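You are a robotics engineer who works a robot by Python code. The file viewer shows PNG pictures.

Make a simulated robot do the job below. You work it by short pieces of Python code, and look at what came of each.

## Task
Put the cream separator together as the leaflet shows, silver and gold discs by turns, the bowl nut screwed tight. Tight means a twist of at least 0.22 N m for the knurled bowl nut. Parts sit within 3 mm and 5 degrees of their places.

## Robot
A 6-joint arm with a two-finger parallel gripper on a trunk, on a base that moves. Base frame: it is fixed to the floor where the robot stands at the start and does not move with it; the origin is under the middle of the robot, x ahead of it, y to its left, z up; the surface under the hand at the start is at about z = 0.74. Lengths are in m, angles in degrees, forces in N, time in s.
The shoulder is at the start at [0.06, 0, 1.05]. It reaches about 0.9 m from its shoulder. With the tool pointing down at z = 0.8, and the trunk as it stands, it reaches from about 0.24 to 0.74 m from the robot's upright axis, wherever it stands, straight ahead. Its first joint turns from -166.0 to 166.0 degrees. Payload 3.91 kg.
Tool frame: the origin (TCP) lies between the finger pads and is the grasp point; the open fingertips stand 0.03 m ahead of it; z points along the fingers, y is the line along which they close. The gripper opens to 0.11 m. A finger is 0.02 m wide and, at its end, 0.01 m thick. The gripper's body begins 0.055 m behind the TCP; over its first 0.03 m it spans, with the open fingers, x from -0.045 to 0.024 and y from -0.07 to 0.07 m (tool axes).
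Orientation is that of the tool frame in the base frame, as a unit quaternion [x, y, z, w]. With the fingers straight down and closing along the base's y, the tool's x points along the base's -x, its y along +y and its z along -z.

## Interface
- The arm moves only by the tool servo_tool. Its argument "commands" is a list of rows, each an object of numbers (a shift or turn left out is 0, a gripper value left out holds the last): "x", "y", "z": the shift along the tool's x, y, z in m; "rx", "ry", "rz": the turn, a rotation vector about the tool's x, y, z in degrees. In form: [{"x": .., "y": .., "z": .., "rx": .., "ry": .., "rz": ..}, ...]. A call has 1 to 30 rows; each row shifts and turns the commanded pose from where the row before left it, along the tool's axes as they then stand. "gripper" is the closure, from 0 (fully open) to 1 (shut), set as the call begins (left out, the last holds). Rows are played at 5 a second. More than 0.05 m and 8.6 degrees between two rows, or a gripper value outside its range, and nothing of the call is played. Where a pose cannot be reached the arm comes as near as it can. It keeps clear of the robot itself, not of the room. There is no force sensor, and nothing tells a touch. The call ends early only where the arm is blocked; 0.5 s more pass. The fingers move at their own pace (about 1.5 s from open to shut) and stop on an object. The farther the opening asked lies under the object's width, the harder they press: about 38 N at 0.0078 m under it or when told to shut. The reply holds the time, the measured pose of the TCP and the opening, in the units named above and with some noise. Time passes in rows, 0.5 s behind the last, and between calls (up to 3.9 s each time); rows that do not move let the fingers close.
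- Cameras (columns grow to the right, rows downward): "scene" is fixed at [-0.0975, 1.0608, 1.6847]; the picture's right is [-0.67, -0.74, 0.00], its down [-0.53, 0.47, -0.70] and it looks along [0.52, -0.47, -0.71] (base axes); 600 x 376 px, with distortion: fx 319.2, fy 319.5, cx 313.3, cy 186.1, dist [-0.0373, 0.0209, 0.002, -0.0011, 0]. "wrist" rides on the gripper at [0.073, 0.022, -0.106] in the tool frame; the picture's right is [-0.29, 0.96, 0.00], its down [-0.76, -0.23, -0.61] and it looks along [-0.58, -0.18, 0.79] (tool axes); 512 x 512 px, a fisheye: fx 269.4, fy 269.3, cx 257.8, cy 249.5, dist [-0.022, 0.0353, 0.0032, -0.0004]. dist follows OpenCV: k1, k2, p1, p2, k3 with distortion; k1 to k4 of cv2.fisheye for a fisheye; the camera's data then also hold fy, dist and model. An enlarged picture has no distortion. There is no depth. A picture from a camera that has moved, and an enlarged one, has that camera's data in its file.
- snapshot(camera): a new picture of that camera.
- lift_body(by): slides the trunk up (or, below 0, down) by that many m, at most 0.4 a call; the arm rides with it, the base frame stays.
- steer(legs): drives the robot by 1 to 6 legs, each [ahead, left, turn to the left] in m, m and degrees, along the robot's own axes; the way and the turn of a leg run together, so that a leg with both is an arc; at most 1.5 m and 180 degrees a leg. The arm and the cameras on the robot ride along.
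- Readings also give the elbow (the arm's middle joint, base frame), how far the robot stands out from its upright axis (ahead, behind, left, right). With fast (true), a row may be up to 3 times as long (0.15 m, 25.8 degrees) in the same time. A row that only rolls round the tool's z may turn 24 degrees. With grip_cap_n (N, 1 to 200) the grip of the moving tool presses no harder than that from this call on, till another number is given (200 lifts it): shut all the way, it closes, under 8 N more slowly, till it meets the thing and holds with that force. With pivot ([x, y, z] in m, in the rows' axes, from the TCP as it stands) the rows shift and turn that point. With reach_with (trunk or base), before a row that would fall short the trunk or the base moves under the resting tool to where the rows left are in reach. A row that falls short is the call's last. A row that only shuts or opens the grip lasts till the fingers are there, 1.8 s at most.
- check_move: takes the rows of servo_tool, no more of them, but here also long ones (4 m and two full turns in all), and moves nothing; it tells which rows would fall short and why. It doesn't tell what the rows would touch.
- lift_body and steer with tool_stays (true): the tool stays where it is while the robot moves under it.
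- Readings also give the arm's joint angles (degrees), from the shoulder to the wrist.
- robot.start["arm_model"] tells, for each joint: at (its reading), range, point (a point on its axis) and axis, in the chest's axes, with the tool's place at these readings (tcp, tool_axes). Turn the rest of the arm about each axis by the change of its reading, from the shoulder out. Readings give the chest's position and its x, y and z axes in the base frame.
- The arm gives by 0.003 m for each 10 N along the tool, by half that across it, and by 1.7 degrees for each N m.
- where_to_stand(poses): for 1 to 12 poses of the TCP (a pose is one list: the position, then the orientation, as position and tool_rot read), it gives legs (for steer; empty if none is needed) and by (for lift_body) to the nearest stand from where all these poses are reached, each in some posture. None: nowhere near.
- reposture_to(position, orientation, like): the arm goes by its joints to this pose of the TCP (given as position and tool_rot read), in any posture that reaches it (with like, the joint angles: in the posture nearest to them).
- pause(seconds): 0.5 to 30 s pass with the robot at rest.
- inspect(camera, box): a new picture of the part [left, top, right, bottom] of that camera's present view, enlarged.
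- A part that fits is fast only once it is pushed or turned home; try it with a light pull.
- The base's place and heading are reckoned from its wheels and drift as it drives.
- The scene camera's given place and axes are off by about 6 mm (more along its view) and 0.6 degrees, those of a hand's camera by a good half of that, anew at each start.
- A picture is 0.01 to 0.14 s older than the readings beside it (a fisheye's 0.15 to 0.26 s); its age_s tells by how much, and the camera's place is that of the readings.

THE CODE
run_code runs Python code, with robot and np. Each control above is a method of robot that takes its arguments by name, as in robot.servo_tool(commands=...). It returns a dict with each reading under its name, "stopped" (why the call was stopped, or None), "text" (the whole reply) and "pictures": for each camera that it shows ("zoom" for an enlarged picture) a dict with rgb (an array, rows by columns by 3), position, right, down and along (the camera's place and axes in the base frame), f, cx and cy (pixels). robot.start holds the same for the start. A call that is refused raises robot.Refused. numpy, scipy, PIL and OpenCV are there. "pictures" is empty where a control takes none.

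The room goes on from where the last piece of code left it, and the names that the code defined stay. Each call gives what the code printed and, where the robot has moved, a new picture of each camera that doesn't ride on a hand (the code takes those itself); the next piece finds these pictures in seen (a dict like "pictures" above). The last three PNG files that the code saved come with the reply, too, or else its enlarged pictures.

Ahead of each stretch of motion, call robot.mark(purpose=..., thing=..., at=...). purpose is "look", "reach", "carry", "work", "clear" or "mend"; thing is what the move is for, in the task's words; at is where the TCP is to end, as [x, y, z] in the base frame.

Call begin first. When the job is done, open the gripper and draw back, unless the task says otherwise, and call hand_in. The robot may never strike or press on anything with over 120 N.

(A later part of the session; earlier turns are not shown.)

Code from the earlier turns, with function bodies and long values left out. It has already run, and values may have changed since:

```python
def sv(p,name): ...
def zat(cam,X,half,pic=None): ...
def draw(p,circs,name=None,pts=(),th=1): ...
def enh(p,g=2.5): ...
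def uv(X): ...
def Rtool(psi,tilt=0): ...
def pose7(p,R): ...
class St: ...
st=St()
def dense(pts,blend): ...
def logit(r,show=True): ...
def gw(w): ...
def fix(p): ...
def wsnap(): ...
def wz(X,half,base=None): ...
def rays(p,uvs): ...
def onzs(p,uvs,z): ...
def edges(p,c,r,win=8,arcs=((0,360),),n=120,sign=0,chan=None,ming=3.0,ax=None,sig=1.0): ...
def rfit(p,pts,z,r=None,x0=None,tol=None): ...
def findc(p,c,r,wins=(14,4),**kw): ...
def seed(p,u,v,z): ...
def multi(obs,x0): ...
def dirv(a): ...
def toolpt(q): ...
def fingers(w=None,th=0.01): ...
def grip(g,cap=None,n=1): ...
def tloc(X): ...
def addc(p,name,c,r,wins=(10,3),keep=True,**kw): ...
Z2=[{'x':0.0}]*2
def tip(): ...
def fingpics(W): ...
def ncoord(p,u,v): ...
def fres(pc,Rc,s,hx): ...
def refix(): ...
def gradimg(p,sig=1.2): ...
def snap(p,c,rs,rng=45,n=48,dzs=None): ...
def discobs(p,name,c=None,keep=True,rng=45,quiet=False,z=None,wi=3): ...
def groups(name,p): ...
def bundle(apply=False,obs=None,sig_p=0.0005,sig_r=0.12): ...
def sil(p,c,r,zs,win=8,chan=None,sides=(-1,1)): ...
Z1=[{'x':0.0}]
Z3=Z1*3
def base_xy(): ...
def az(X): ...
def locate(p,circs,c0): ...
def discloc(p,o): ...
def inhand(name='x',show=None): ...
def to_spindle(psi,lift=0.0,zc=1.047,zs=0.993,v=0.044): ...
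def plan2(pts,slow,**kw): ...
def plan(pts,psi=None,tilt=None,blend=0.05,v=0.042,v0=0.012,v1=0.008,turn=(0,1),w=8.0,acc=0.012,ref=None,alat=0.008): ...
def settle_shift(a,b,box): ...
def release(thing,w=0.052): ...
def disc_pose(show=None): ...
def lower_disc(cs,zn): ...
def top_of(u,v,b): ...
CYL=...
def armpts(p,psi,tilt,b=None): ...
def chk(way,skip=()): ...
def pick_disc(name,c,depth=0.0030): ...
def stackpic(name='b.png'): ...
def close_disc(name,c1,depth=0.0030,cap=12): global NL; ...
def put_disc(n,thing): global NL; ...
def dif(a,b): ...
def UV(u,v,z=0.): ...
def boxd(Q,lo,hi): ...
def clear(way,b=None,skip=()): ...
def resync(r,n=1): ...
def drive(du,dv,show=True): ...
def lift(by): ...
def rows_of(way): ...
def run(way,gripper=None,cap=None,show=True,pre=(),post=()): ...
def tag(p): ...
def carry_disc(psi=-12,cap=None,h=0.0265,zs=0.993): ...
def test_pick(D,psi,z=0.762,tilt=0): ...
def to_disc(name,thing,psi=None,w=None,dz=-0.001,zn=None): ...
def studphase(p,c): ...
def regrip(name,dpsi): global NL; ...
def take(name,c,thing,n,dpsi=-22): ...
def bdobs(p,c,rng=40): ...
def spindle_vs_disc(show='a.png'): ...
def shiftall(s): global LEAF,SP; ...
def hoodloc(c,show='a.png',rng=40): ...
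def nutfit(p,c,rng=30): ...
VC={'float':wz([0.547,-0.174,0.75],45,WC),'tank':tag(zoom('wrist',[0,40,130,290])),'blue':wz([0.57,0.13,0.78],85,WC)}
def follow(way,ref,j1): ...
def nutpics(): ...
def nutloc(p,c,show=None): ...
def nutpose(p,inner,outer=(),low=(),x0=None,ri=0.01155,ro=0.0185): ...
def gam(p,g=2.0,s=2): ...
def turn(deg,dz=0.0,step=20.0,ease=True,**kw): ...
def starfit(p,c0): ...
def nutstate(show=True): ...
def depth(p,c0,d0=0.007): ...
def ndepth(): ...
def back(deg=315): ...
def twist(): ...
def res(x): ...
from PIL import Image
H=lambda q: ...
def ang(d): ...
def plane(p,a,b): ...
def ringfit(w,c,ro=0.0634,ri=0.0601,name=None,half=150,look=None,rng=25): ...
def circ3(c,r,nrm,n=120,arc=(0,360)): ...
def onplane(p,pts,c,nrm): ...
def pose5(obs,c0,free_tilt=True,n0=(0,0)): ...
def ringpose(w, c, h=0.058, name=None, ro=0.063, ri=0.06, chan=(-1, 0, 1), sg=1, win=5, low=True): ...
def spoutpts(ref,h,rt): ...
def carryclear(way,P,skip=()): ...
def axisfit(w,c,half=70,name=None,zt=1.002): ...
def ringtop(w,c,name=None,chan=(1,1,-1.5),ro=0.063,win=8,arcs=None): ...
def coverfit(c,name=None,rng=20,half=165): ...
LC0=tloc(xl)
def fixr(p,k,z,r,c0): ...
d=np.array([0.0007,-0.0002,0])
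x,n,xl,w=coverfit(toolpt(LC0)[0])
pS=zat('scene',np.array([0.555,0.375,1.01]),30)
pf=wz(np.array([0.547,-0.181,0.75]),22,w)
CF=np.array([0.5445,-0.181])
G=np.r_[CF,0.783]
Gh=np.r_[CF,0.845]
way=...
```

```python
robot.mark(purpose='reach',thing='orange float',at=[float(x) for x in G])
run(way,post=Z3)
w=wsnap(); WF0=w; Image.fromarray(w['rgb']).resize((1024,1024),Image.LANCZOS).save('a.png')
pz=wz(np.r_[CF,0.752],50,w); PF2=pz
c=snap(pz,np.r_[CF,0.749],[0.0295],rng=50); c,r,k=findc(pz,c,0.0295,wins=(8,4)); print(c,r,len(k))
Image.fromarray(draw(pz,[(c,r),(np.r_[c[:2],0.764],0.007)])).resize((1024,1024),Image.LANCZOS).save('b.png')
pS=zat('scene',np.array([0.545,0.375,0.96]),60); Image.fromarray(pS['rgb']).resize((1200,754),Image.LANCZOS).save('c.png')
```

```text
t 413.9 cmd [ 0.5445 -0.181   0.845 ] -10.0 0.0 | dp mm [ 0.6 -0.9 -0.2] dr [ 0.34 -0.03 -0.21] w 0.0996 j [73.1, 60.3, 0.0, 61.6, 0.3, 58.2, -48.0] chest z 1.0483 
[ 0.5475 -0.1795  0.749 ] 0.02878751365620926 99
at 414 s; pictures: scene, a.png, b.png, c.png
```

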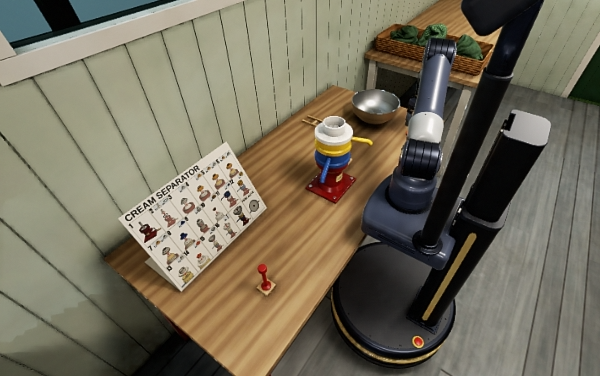

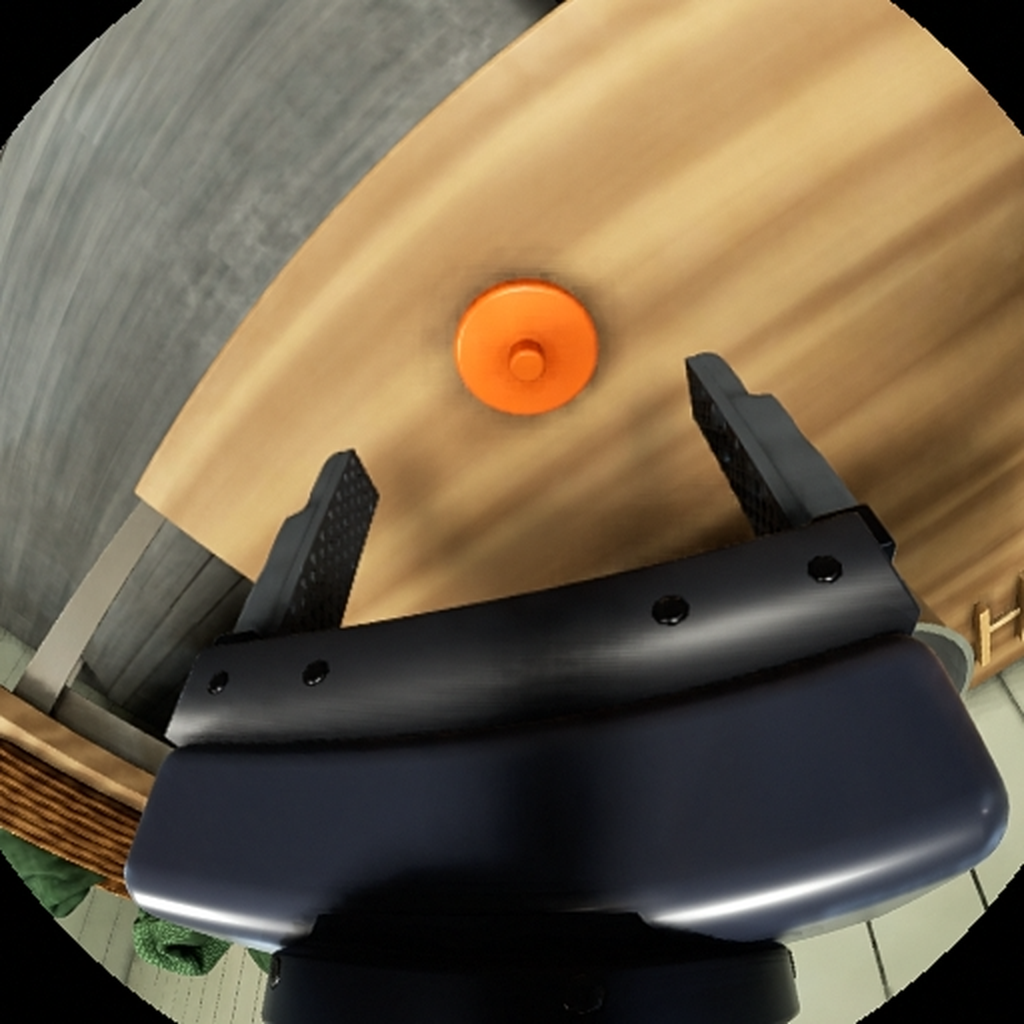

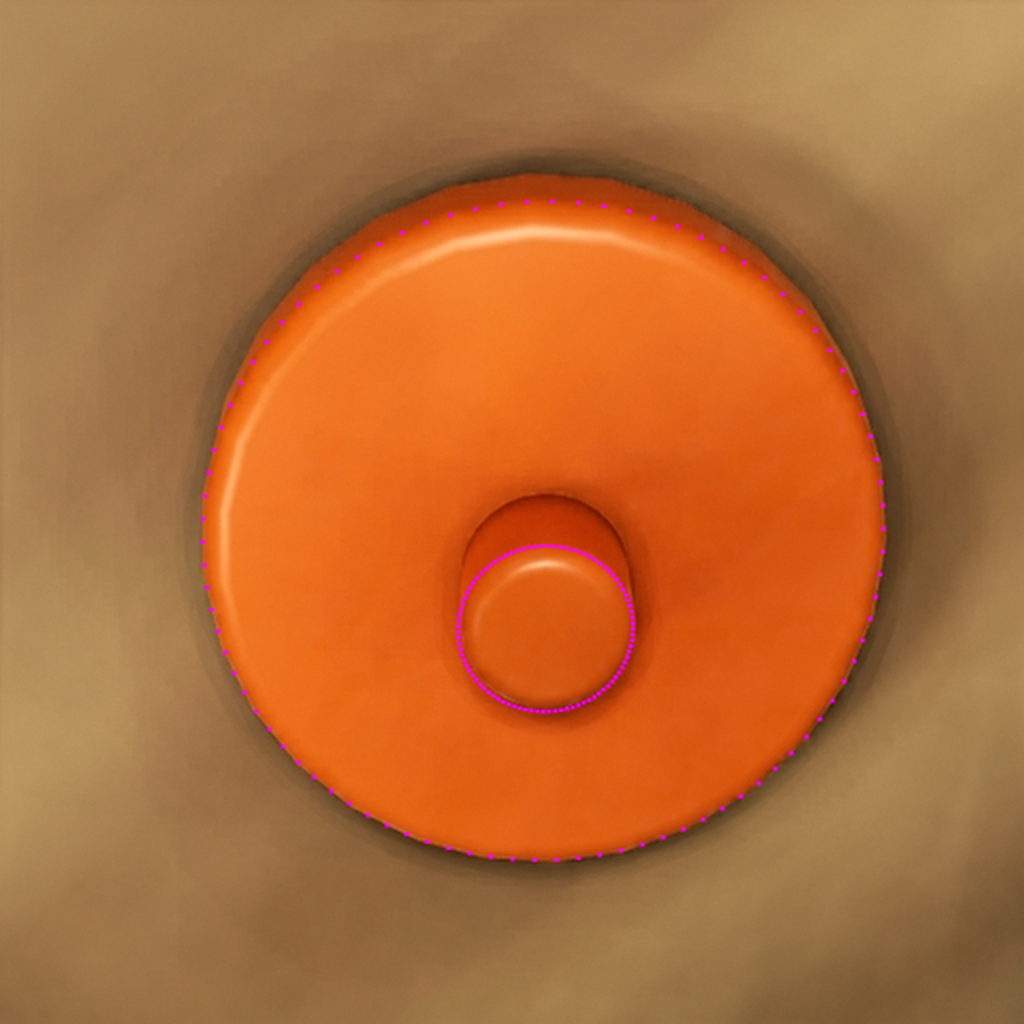

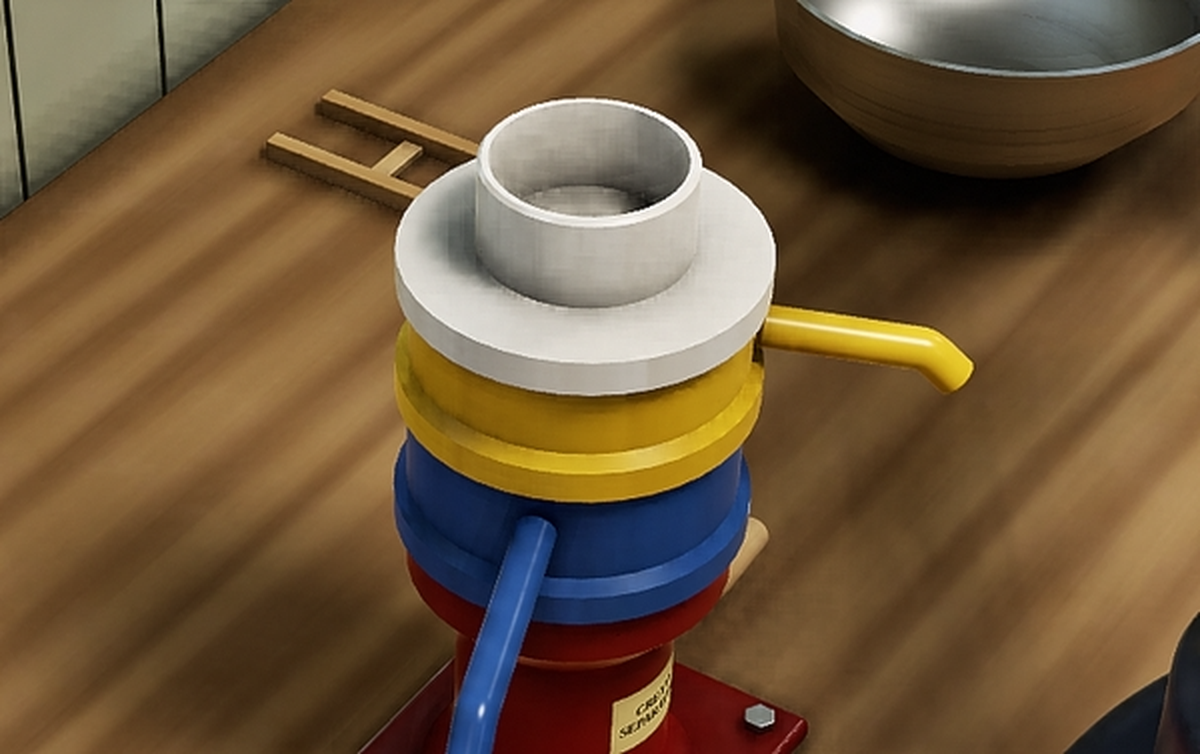

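```python
low=np.array([H(q) for q in [(310,268),(380,218),(450,187),(540,174),(620,183),(700,213),(760,256)]])
P=onzs(pz,low,0.7405)[:,:2]; print('lower edge r',np.linalg.norm(P-c[:2],axis=1).round(4))
kb_=np.array([H(q) for q in [(466,553),(490,514),(545,493),(600,512),(625,550)]])
for z in (0.749,0.751,0.753): print(z,np.linalg.norm(onzs(pz,kb_,z)[:,:2]-c[:2],axis=1).round(4))
CF=c[:2].copy(); G=np.r_[CF,0.7845]
way=plan([np.r_[CF,0.815],G],blend=0.015,v=0.018,v1=0.005)
robot.mark(purpose='reach',thing='orange float',at=[float(x) for x in G])
run(way,gripper=gw(0.035),post=Z2)
w=wsnap(); pz=wz(np.r_[CF,0.755],80,w); PF3=pz
c2=snap(pz,np.r_[CF,0.749],[0.0288],rng=20); c2,r2,k2=findc(pz,c2,0.0288,wins=(6,4)); print(c2,r2,len(k2),tloc(c2))
print(multi([(PF2,k),(pz,k2)],[*CF,0.749,0.029]))
Image.fromarray(draw(pz,[(c2,r2),(np.r_[c2[:2],0.764],0.007)])).resize((1024,1024),Image.LANCZOS).save('b.png')
```

```text
lower edge r [0.0288 0.0286 0.0287 0.0287 0.0286 0.0286 0.0285]
0.749 [0.0065 0.0059 0.0056 0.0062 0.007 ]
0.751 [0.0066 0.0064 0.0064 0.0067 0.007 ]
0.753 [0.0067 0.0069 0.0071 0.0072 0.0071]
t 415.8 cmd [ 0.5475 -0.1795  0.7845] -10.0 0.0 | dp mm [-0.   1.8 -1.8] dr [ 0.11 -0.01 -0.33] w 0.0354 j [72.5, 66.7, 0.0, 61.4, 0.1, 52.1, -47.4] chest z 1.0483 
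[ 0.5505 -0.1817  0.749 ] 0.029290377858570107 83 [-0.0034 -0.0017  0.0355]
(array([ 0.5413, -0.1768,  0.7666,  0.026 ]), np.float64(0.000377231597870845))
at 416 s; pictures: scene, b.png
```

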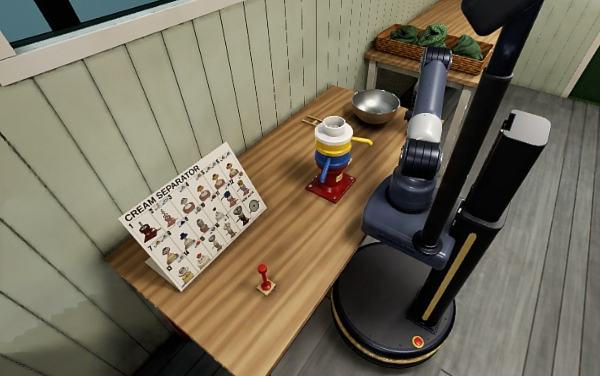

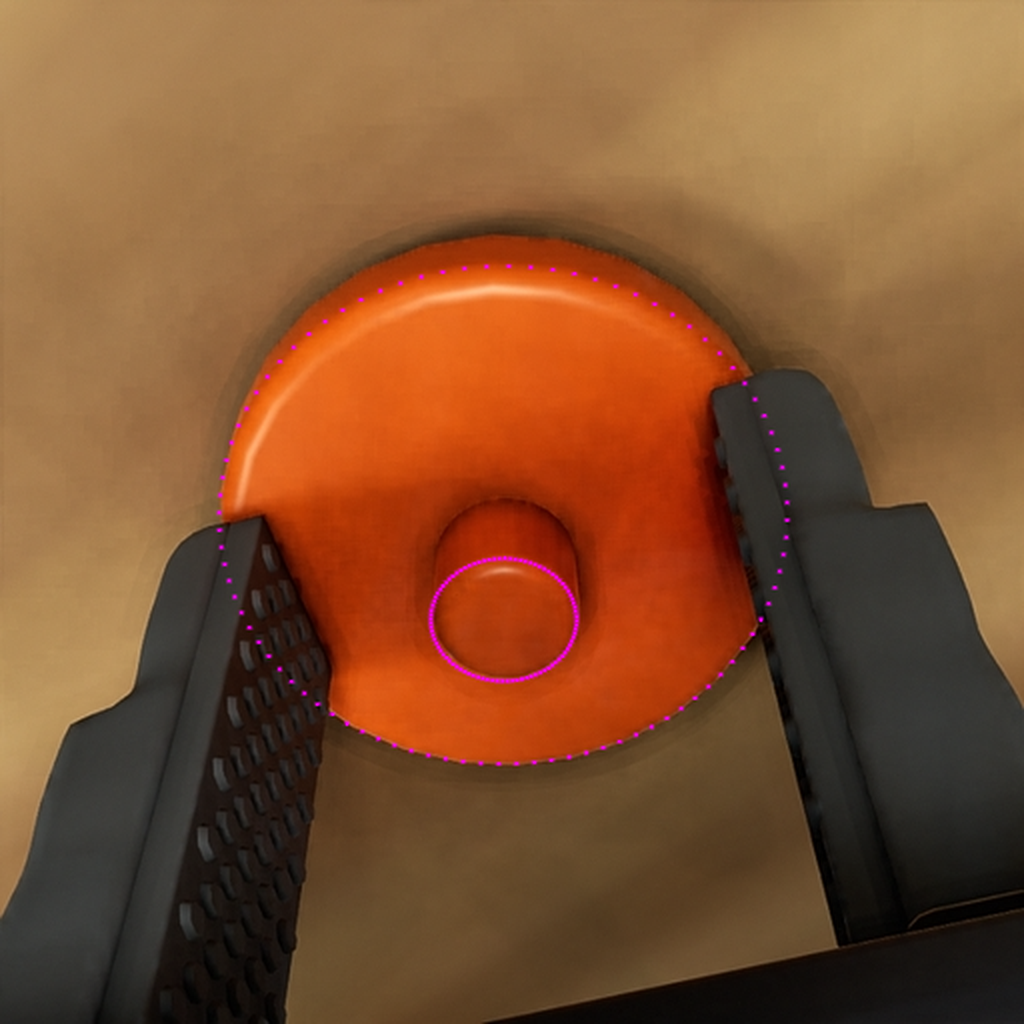

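```python
run([(st.p+[0.0012,-0.0014,0.0014],st.psi,0.0)])
grip(1.0,cap=15,n=2)
w=wsnap(); pz=wz(np.r_[CF,0.755],80,w); PF4=pz
c3=snap(pz,np.r_[st.p[:2],0.7505],[0.0288],rng=20); c3,r3,k3=findc(pz,c3,0.0288,wins=(6,4)); x=locate(pz,[(k3,0.0288,0)],c3); print(c3,r3,len(k3),x,tloc(x)); LF0=tloc(x)
Image.fromarray(draw(pz,[(x,0.0288),(x+[0,0,0.015],0.007)])).resize((1024,1024),Image.LANCZOS).save('b.png')
```

```text
t 416.4 cmd [ 0.5487 -0.1809  0.7859] -10.0 0.0 | dp mm [-1.6  1.1 -2.9] dr [ 0.11 -0.01 -0.33] w 0.0354 j [72.6, 66.8, 0.0, 60.8, 0.1, 52.6, -47.5] chest z 1.0483 
t 418.5 cmd [ 0.5487 -0.1809  0.7859] -10.0 0.0 | dp mm [-1.5  1.  -2.5] dr [ 0.46 -0.04 -0.33] w 0.0128 j [72.7, 66.8, 0.0, 60.7, 0.4, 52.8, -47.7] chest z 1.0483 
[ 0.5498 -0.1813  0.7505] 0.02878494777289751 72 [ 0.5498 -0.1813  0.7504] [-0.0012 -0.0002  0.0355]
at 418 s; pictures: scene, b.png
```

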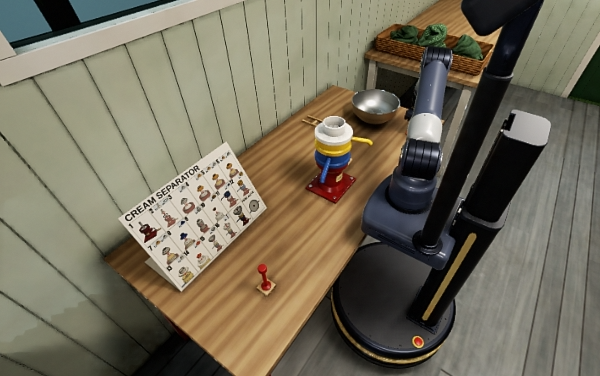

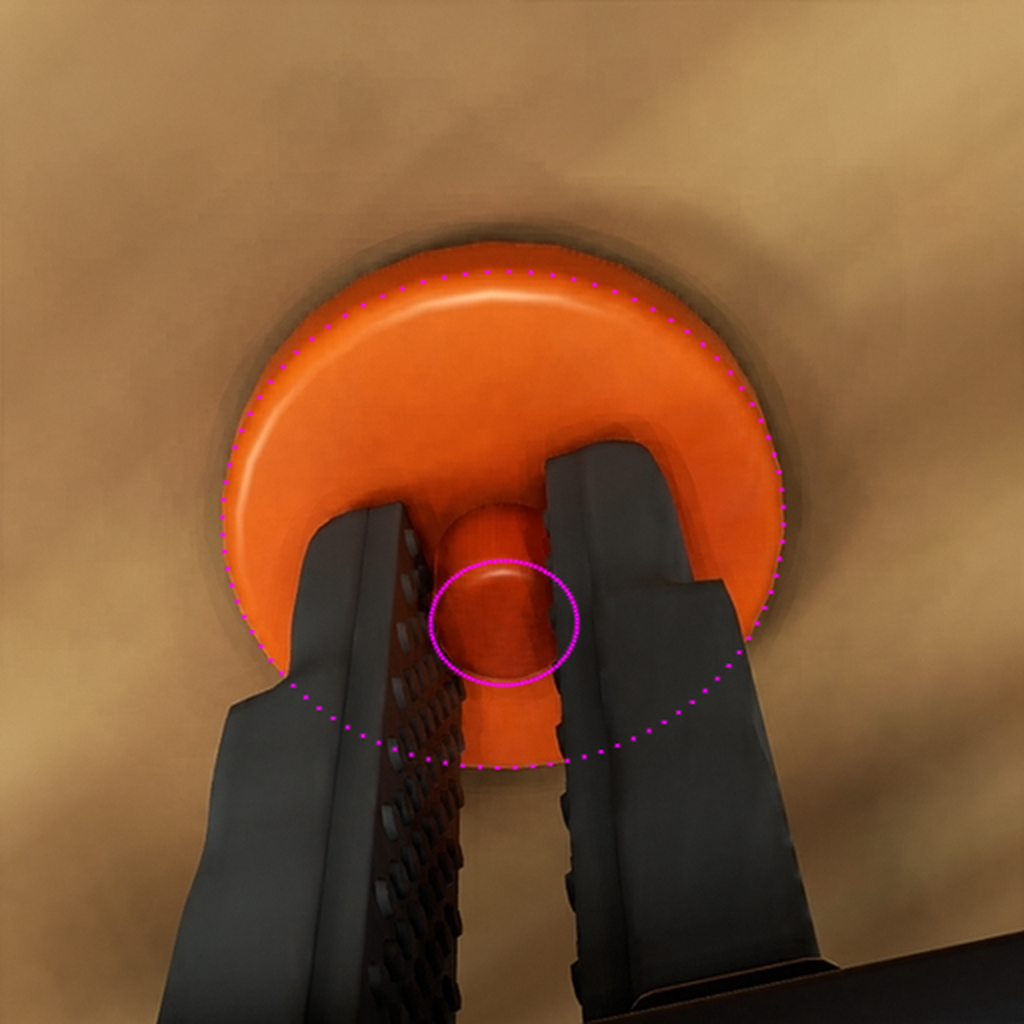

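```python
REFF=LF0+[0,0,0.0095]; c0=toolpt(REFF)[0]; AX2=np.array([0.5617,0.3641])
way=plan([np.r_[c0[:2],0.86],np.array([0.555,0.14,1.075]),np.r_[AX2,1.105],np.r_[AX2,1.058]],psi=-10.0,ref=REFF,blend=0.05,v=0.042,v0=0.006)
for q in way: print(q[0]+Rtool(q[1],q[2])@REFF)
chk(way)
PF_=REFF+np.array([[0.03*np.cos(a),0.03*np.sin(a),0] for a in np.radians(np.arange(0,360,15))]); print(carryclear(way[:-2],PF_))
```

```text
[ 0.5498 -0.1813  0.7498]
[ 0.5498 -0.1813  0.7665]
[ 0.5498 -0.1813  0.7911]
[ 0.5498 -0.1808  0.8212]
[ 0.5499 -0.1745  0.8467]
[ 0.5501 -0.1617  0.8682]
[ 0.5505 -0.1416  0.8865]
[ 0.5509 -0.1133  0.9055]
[ 0.5515 -0.0799  0.9279]
[ 0.552  -0.0461  0.9505]
[ 0.5525 -0.0123  0.9731]
[0.5531 0.0215 0.9957]
[0.5536 0.0553 1.0183]
[0.5542 0.089  1.0409]
[0.5548 0.1237 1.0618]
[0.5557 0.1608 1.0758]
[0.5568 0.2005 1.0831]
[0.558  0.2408 1.0885]
[0.5591 0.2777 1.0934]
[0.56   0.3079 1.0975]
[0.5607 0.3315 1.099 ]
[0.5612 0.3481 1.0941]
[0.5615 0.3584 1.0837]
[0.5617 0.3634 1.0685]
[0.5617 0.3641 1.058 ]
25 rows; every row is in reach {'tank': (0.041, 'body'), 'table': (0.035, 'tip')}
{'tank': (0.062, 4), 'yeltop': (0.078, 22), 'covertop': (0.073, 22), 'cuptop': (0.035, 22), 'axis': (0.346, 18)}
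at 418 s; pictures: scene
```

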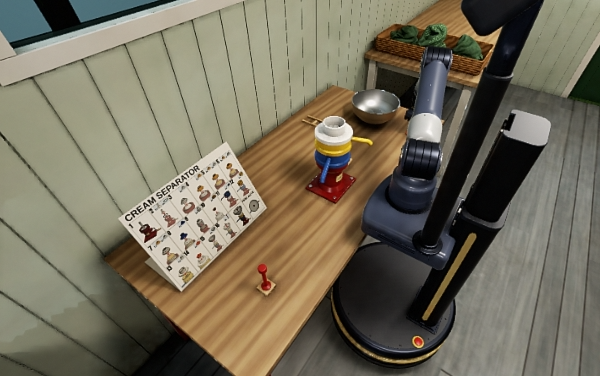

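```python
robot.mark(purpose='carry',thing='orange float',at=[0.5605,0.3645,1.056])
run(way,post=Z3)
def floatfit(name=None,cz=1.0476):
    w=wsnap(); pz=wz(np.r_[AX2,1.04],125,w); a=st.psi+163
    f0=toolpt(LF0)[0]; c3=snap(pz,f0,[0.0288],rng=10); k3=edges(pz,c3,0.0288,win=4,arcs=((a-70,a+70),(a+170,a+215))); _,_,k3=rfit(pz,k3,c3[2],0.0288); xf=locate(pz,[(k3,0.0288,0)],c3)
    kd=edges(pz,np.r_[AX2,cz-0.0374],0.0686,win=6,arcs=((a-75,a+75),),sign=-1,chan=(0,0,1))
    ki=edges(pz,np.r_[AX2,cz],0.0358,win=6,sign=1,arcs=((a-70,a+70),),chan=(0,0,1))
    xc=locate(pz,[(kd,0.0686,-0.0374),(ki,0.0358,0)],np.r_[AX2,cz])
    print('float',xf,tloc(xf),len(k3),'cup',xc,len(kd),len(ki))
    if name: Image.fromarray(draw(pz,[(xf,0.0288),(xc,0.0358),(xc-[0,0,0.0374],0.0686)])).resize((1024,1024),Image.LANCZOS).save(name)
    return xf,xc
xf,xc=floatfit('a.png')
pS=zat('scene',np.array([0.555,0.375,1.05]),24); sv(pS,'c.png')
pT=zat('scene',np.array([0.768,-0.143,0.80]),30); PT3=pT; Image.fromarray(pT['rgb']).resize((1200,754),Image.LANCZOS).save('b.png')
```

```text
t 425.0 cmd [0.5606 0.3645 1.103 ] -10.0 0.0 | dp mm [ 1.5 -1.1  2.6] dr [0.12 0.1  0.02] w 0.0128 j [4.3, 5.0, 0.0, 97.6, 0.2, 77.4, 20.6] chest z 1.047 
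float [0.5611 0.3644 1.0616] [-0.0005 -0.0001  0.0414] 47 cup [0.5622 0.363  1.0479] 50 46
at 425 s; pictures: scene, a.png, c.png, b.png
```

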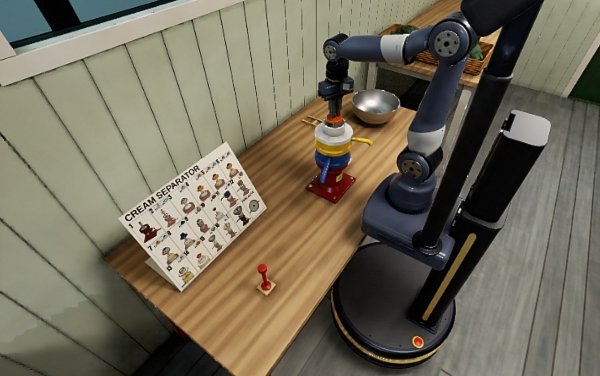

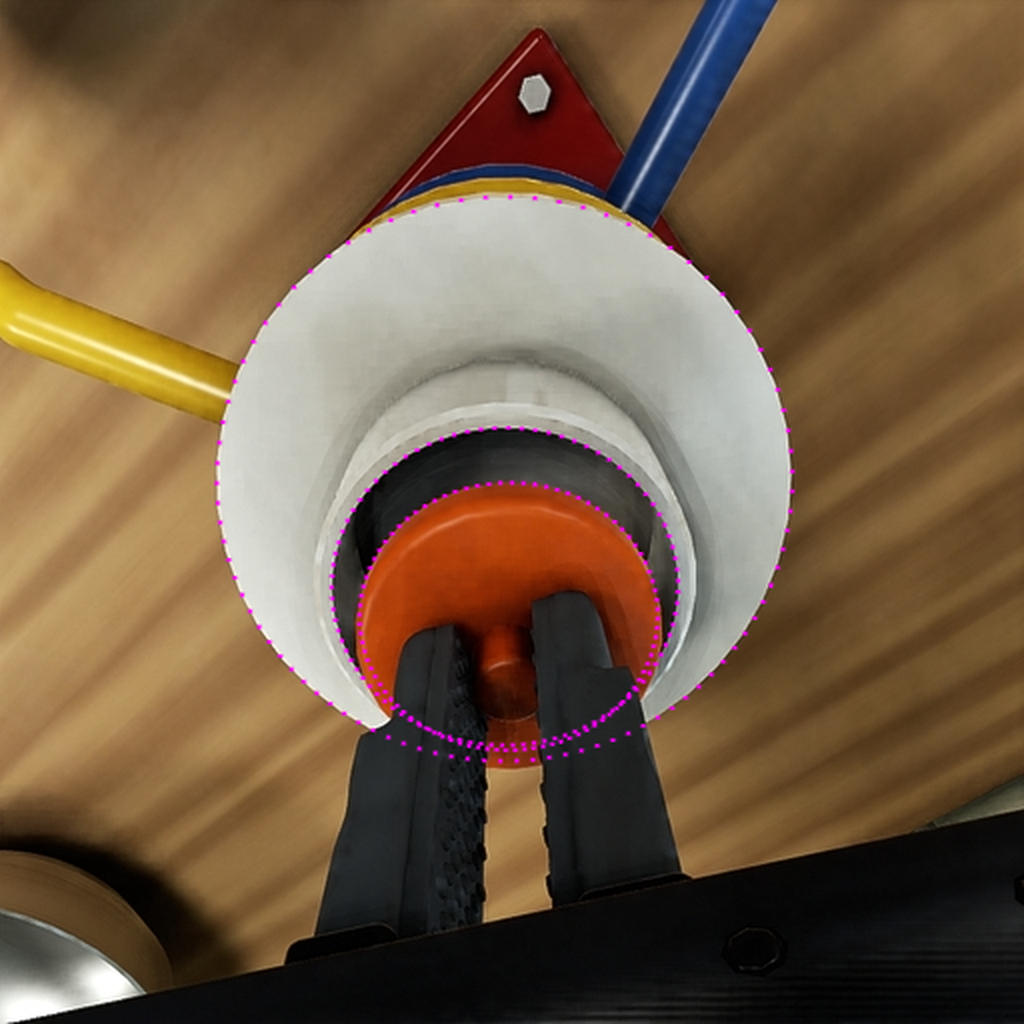

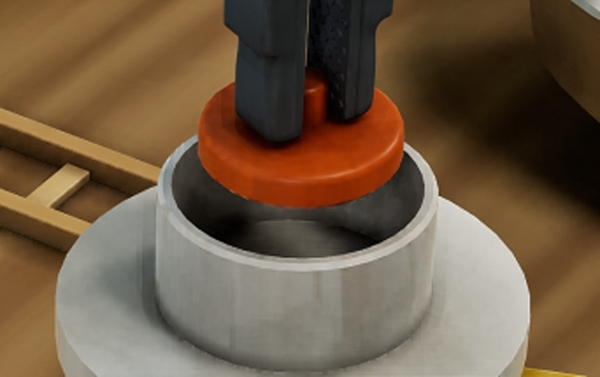

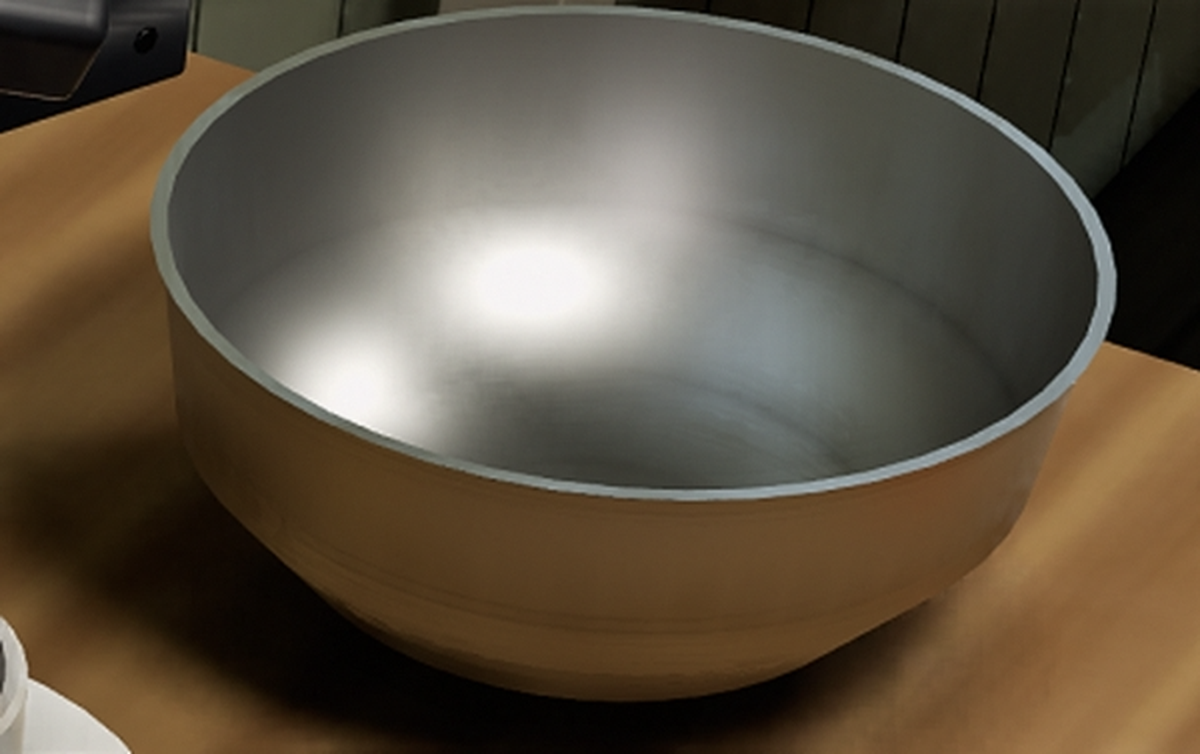

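```python
d=np.array([0.0006,-0.0007,0])
way=plan([st.p+d+[0,0,-0.012],st.p+d+[0,0,-0.047]],v=0.012,v0=0.008,v1=0.003,blend=0.003,acc=0.004)
print([round(float(q[0][2]),4) for q in way])
run(way,post=Z1)
w=wsnap(); pz=wz(np.r_[AX2,1.03],100,w); PF5=pz
Image.fromarray(draw(pz,[(toolpt(LF0)[0],0.0288),(toolpt(LF0)[0]+[0,0,0.015],0.007),(np.r_[xc[:2],1.0479],0.0358)])).resize((1024,1024),Image.LANCZOS).save('a.png')
pS=zat('scene',np.array([0.555,0.375,1.04]),24); sv(pS,'c.png')
```

```text
[1.0944, 1.0836, 1.0736, 1.0656, 1.0598, 1.056]
t 426.4 cmd [0.5612 0.3638 1.056 ] -10.0 0.0 | dp mm [-0.1 -1.   3.2] dr [0.12 0.1  0.02] w 0.0128 j [4.5, 8.0, 0.0, 102.9, 0.2, 69.2, 20.3] chest z 1.0471
at 426 s; pictures: scene, a.png, c.png
```

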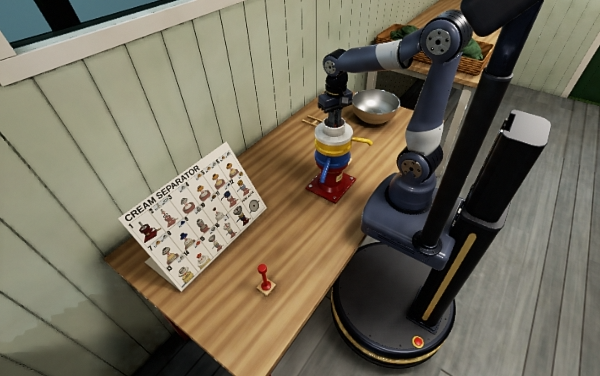

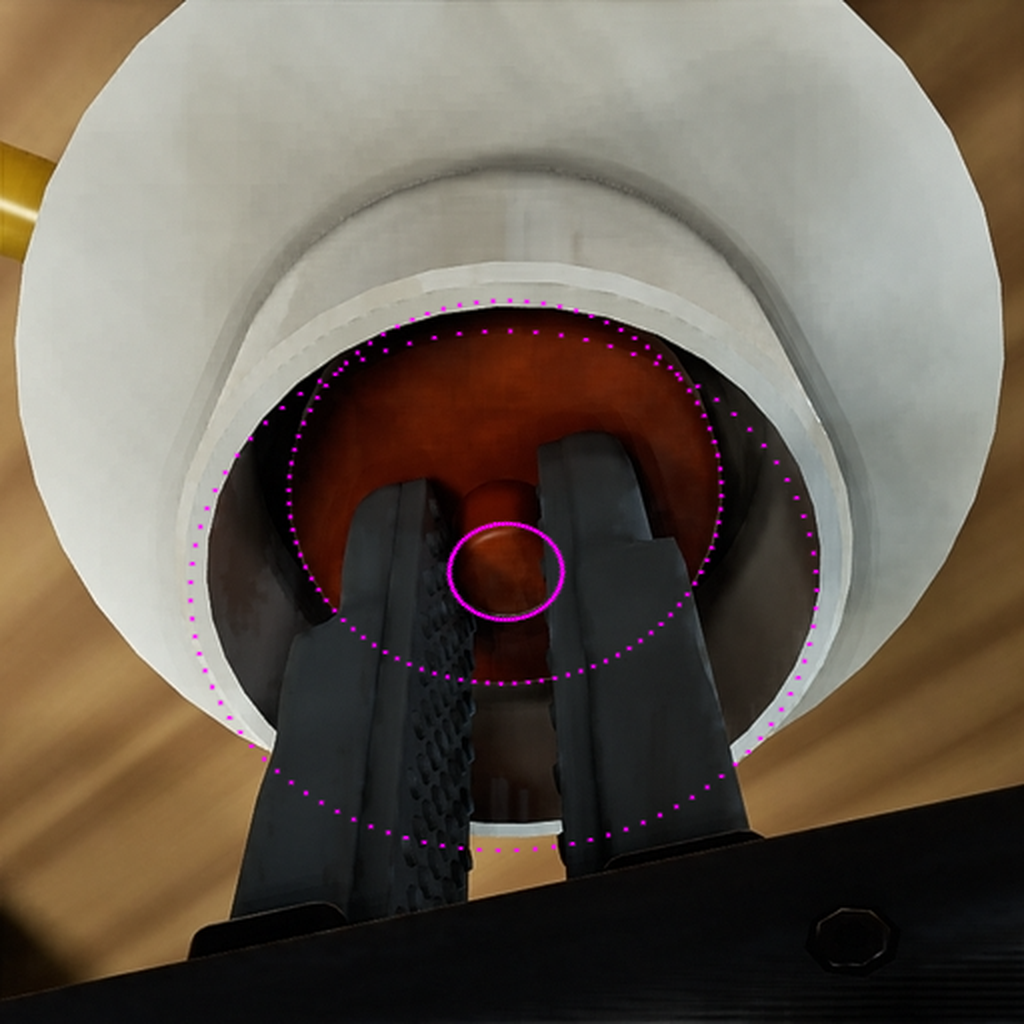

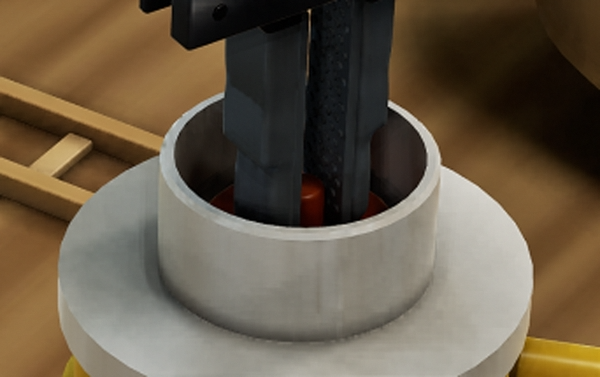

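```python
def cupfit(pz,c0,name=None):
    a=st.psi+163
    c=snap(pz,np.array(c0),[0.0358],rng=25)
    ki=edges(pz,c,0.0358,win=6,sign=1,arcs=((a-115,a+115),(a+172,a+190)),chan=(0,0,1),n=160); _,_,ki=rfit(pz,ki,c[2],0.0358)
    x=locate(pz,[(ki,0.0358,0)],c)
    kd=edges(pz,x-[0,0,0.0374],0.0686,win=8,arcs=((a-100,a+100),),sign=-1,chan=(0,0,1))
    x2=locate(pz,[(kd,0.0686,-0.0374),(ki,0.0358,0)],x)
    print('cup',x,len(ki),'with disc',x2,len(kd))
    if name: Image.fromarray(draw(pz,[(x2,0.0358),(x2-[0,0,0.0374],0.0686)])).resize((1024,1024),Image.LANCZOS).save(name)
    return x2
xc=cupfit(PF5,[0.561,0.364,1.047],'a.png'); print('float',toolpt(LF0)[0],'bottom',toolpt(REFF)[0],'floor',xc[2]-0.0374)
```

```text
cup [0.562  0.3645 1.0438] 81 with disc [0.5621 0.3644 1.0436] 33
float [0.5623 0.3634 1.0205] bottom [0.5623 0.3634 1.011 ] floor 1.0061695790652434
at 426 s; pictures: a.png
```

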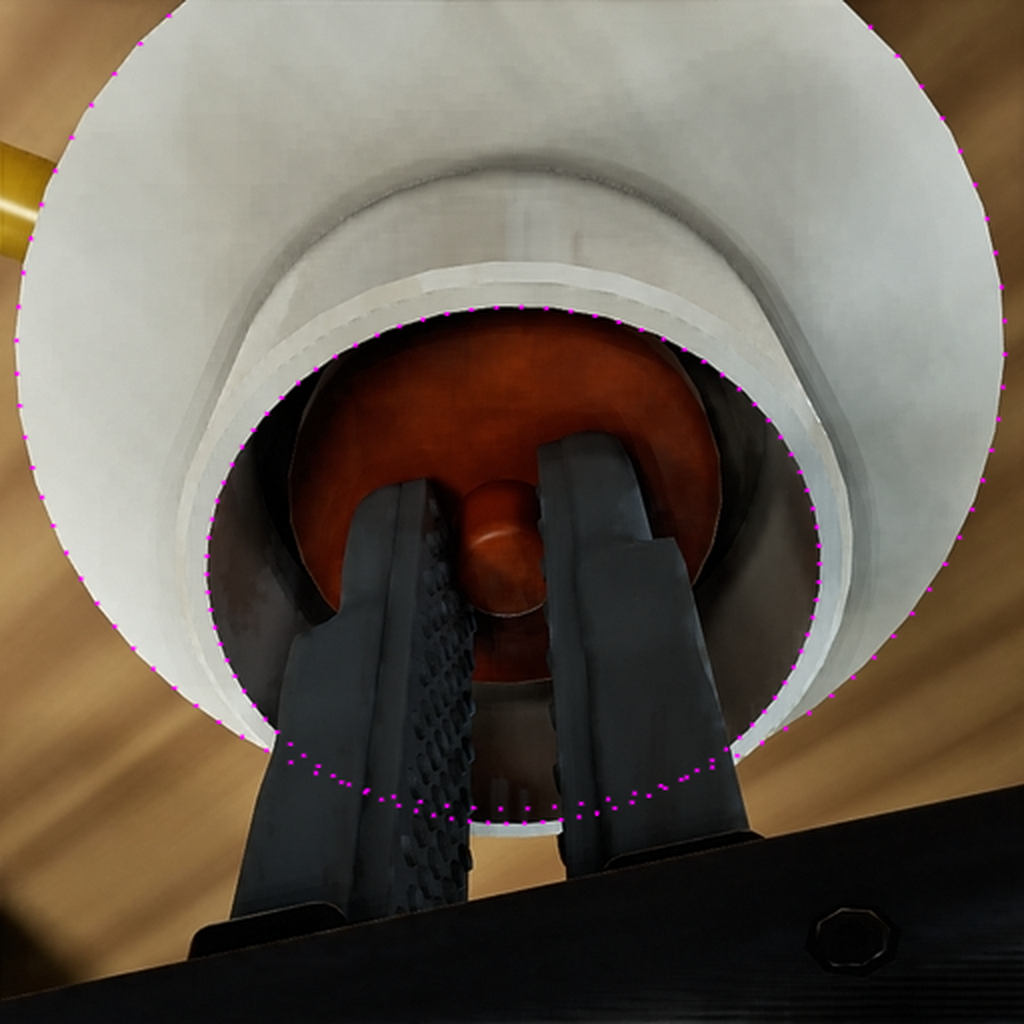

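```python
run([(st.p+[-0.0001,0.0004,-0.0025],st.psi,0.0),(st.p+[-0.0002,0.0007,-0.0043],st.psi,0.0)],post=Z1)
w=wsnap(); pz=wz(np.r_[AX2,1.03],100,w); xc=cupfit(pz,[0.562,0.3644,1.044]); print('float bottom',toolpt(REFF)[0],'floor',xc[2]-0.0374)
robot.mark(purpose='clear',thing='orange float',at=[float(st.p[0]),float(st.p[1]),1.12])
grip(gw(0.024),n=2)
w=wsnap(); pz=wz(np.r_[AX2,1.03],100,w); PF6=pz; xc=cupfit(pz,xc)
Image.fromarray(draw(pz,[(np.r_[xc[:2],xc[2]-0.0374+0.0095],0.0288),(np.r_[xc[:2],xc[2]-0.0374+0.0245],0.007),(xc,0.0358)])).resize((1024,1024),Image.LANCZOS).save('a.png')
```

```text
t 427.7 cmd [0.561  0.3645 1.0517] -10.0 0.0 | dp mm [ 0.1 -1.5  7.3] dr [-0.01 -0.11 -0.1 ] w 0.0128 j [4.3, 8.0, 0.0, 103.0, -0.1, 68.8, 20.6] chest z 1.0471 
cup [0.5618 0.3649 1.0425] 110 with disc [0.5617 0.3649 1.0426] 24
float bottom [0.5621 0.3641 1.0067] floor 1.0051728487100122
t 428.5 cmd [0.561  0.3645 1.0517] -10.0 0.0 | dp mm [ 1.4 -2.   5.4] dr [0.24 0.09 0.02] w 0.0239 j [4.5, 8.3, 0.0, 102.9, 0.2, 68.9, 20.4] chest z 1.047 
cup [0.5612 0.3642 1.0438] 105 with disc [0.5612 0.3642 1.0438] 22
at 429 s; pictures: scene, a.png
```

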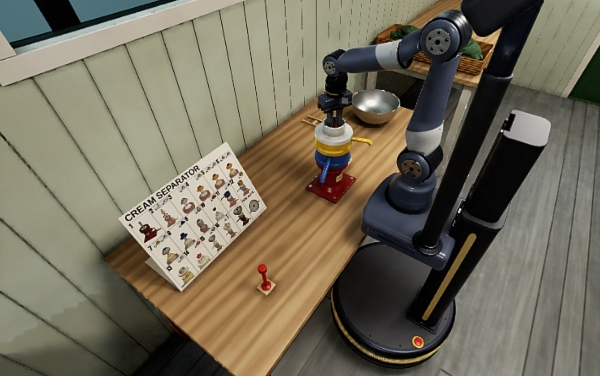

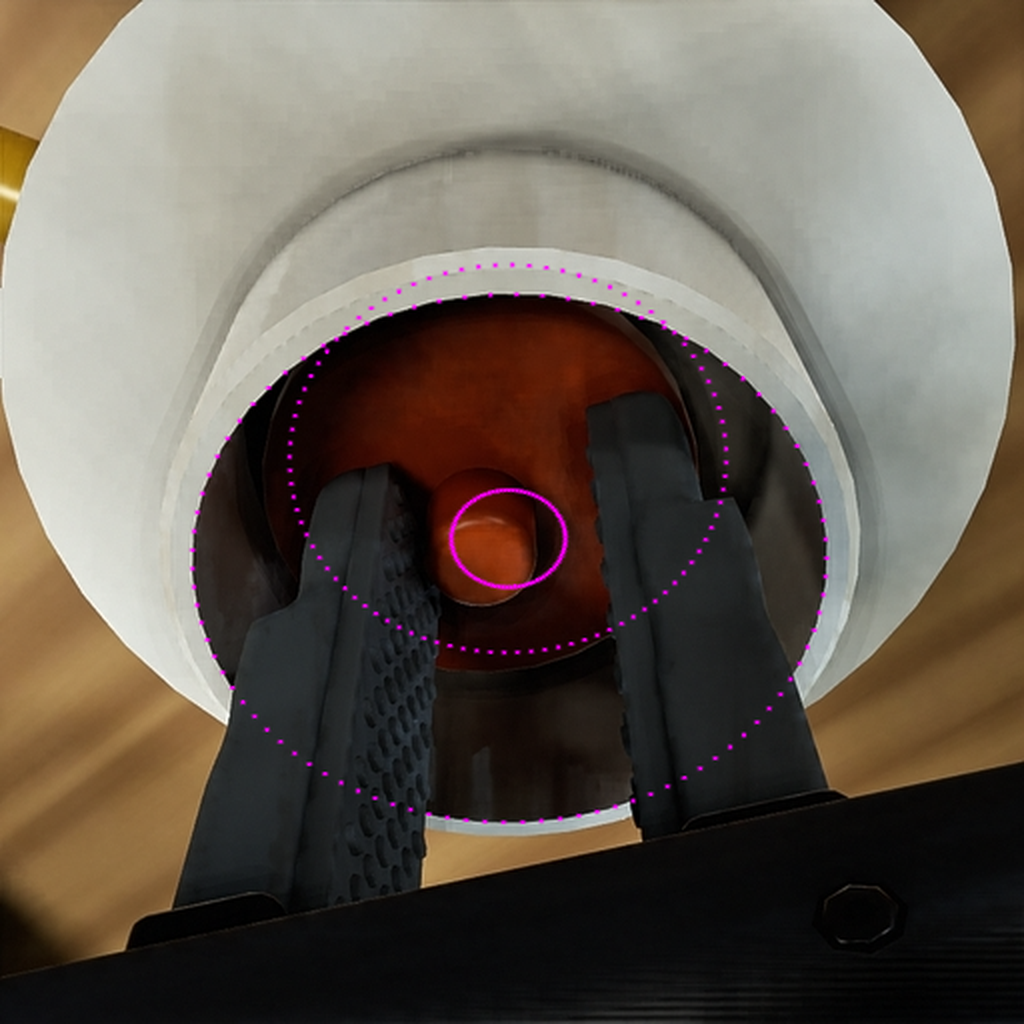

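```python
robot.mark(purpose='mend',thing='orange float',at=[float(st.p[0]),float(st.p[1]),1.058])
run([(st.p+[0,0,0.004],st.psi,0.0),(st.p+[0,0,0.0068],st.psi,0.0)],post=Z2)
w=wsnap(); pz=wz(np.r_[AX2,1.03],100,w); PF7=pz; xc=cupfit(pz,xc+[0,0,0.003])
im=draw(pz,[(np.r_[xc[:2],xc[2]-0.0374+0.0095],0.0288),(np.r_[xc[:2],xc[2]-0.0374+0.0245],0.007),(xc,0.0358)])
Image.fromarray((255*(im/255.)**0.6).astype(np.uint8)).resize((1024,1024),Image.LANCZOS).save('a.png')
pS=zat('scene',np.array([0.555,0.375,1.04]),16); sv(pS,'c.png')
```

```text
t 429.4 cmd [0.561  0.3645 1.0585] -10.0 0.0 | dp mm [ 0.1 -0.9  2.5] dr [0.25 0.21 0.02] w 0.0238 j [4.4, 8.0, 0.0, 102.6, 0.3, 69.6, 20.4] chest z 1.047 
cup [0.5615 0.3641 1.0475] 105 with disc [0.5616 0.364  1.0474] 33
at 429 s; pictures: scene, a.png, c.png
```

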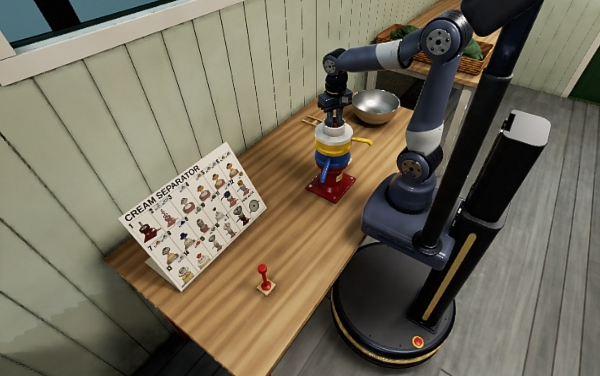

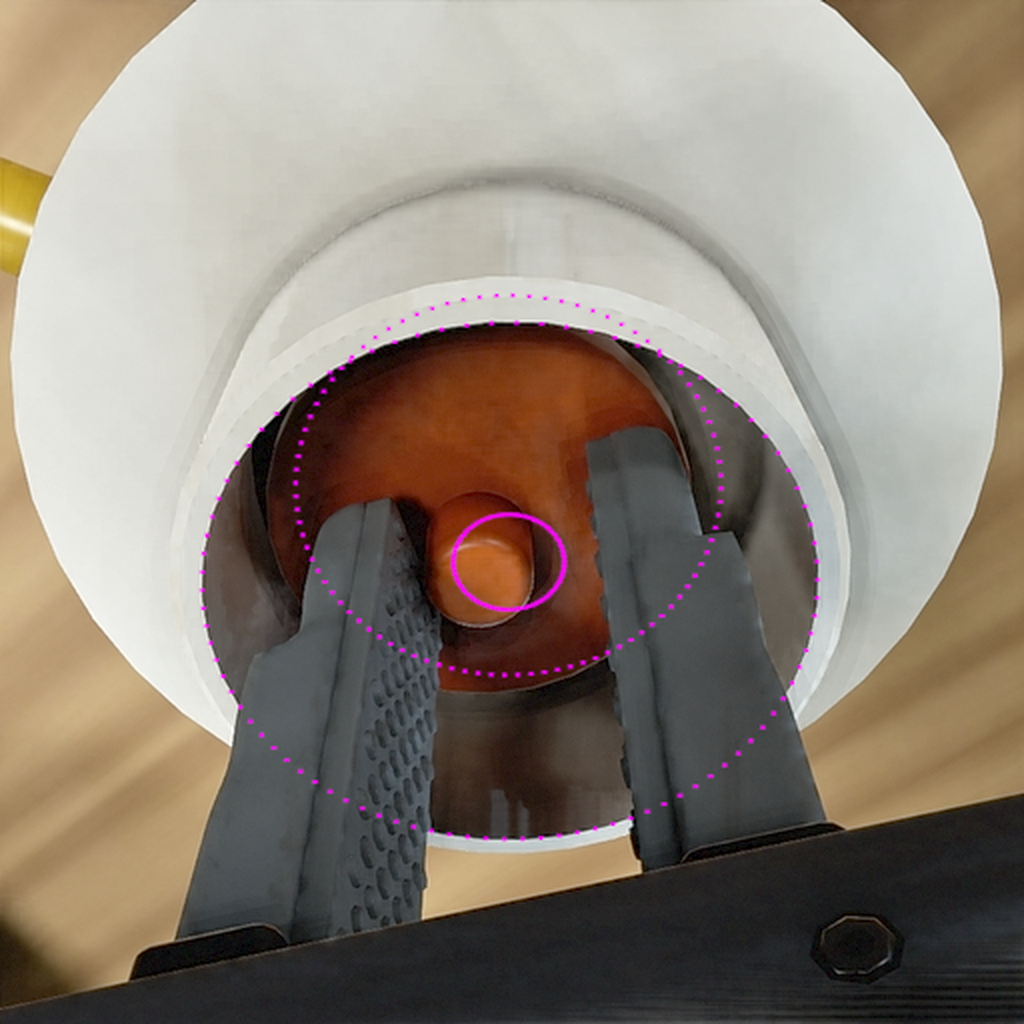

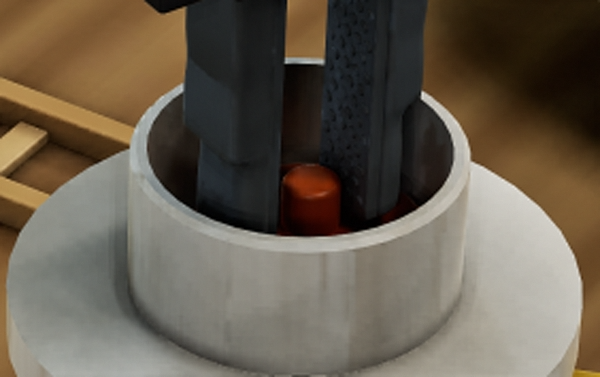

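```python
grip(1.0,cap=10,n=3)
def floatcup(name):
    global xc
    w=wsnap(); pz=wz(np.r_[AX2,1.03],100,w); xc=cupfit(pz,xc)
    zf=xc[2]-0.0374+0.0095
    im=draw(pz,[(np.r_[xc[:2],zf],0.0288),(np.r_[xc[:2],zf+0.015],0.007),(xc,0.0358)])
    Image.fromarray((255*(im/255.)**0.6).astype(np.uint8)).resize((1024,1024),Image.LANCZOS).save(name)
    return pz
PF8=floatcup('a.png'); print('tool',st.p)
pS=zat('scene',np.array([0.555,0.375,1.04]),16); sv(pS,'c.png')
```

```text
t 431.2 cmd [0.561  0.3645 1.0585] -10.0 0.0 | dp mm [-0.1 -1.   2.9] dr [0.13 0.22 0.02] w 0.0129 j [4.4, 7.9, 0.0, 102.6, 0.2, 69.7, 20.4] chest z 1.047 
cup [0.5617 0.3641 1.047 ] 110 with disc [0.5617 0.3641 1.0469] 35
tool [0.561  0.3645 1.0585]
at 431 s; pictures: scene, a.png, c.png
```

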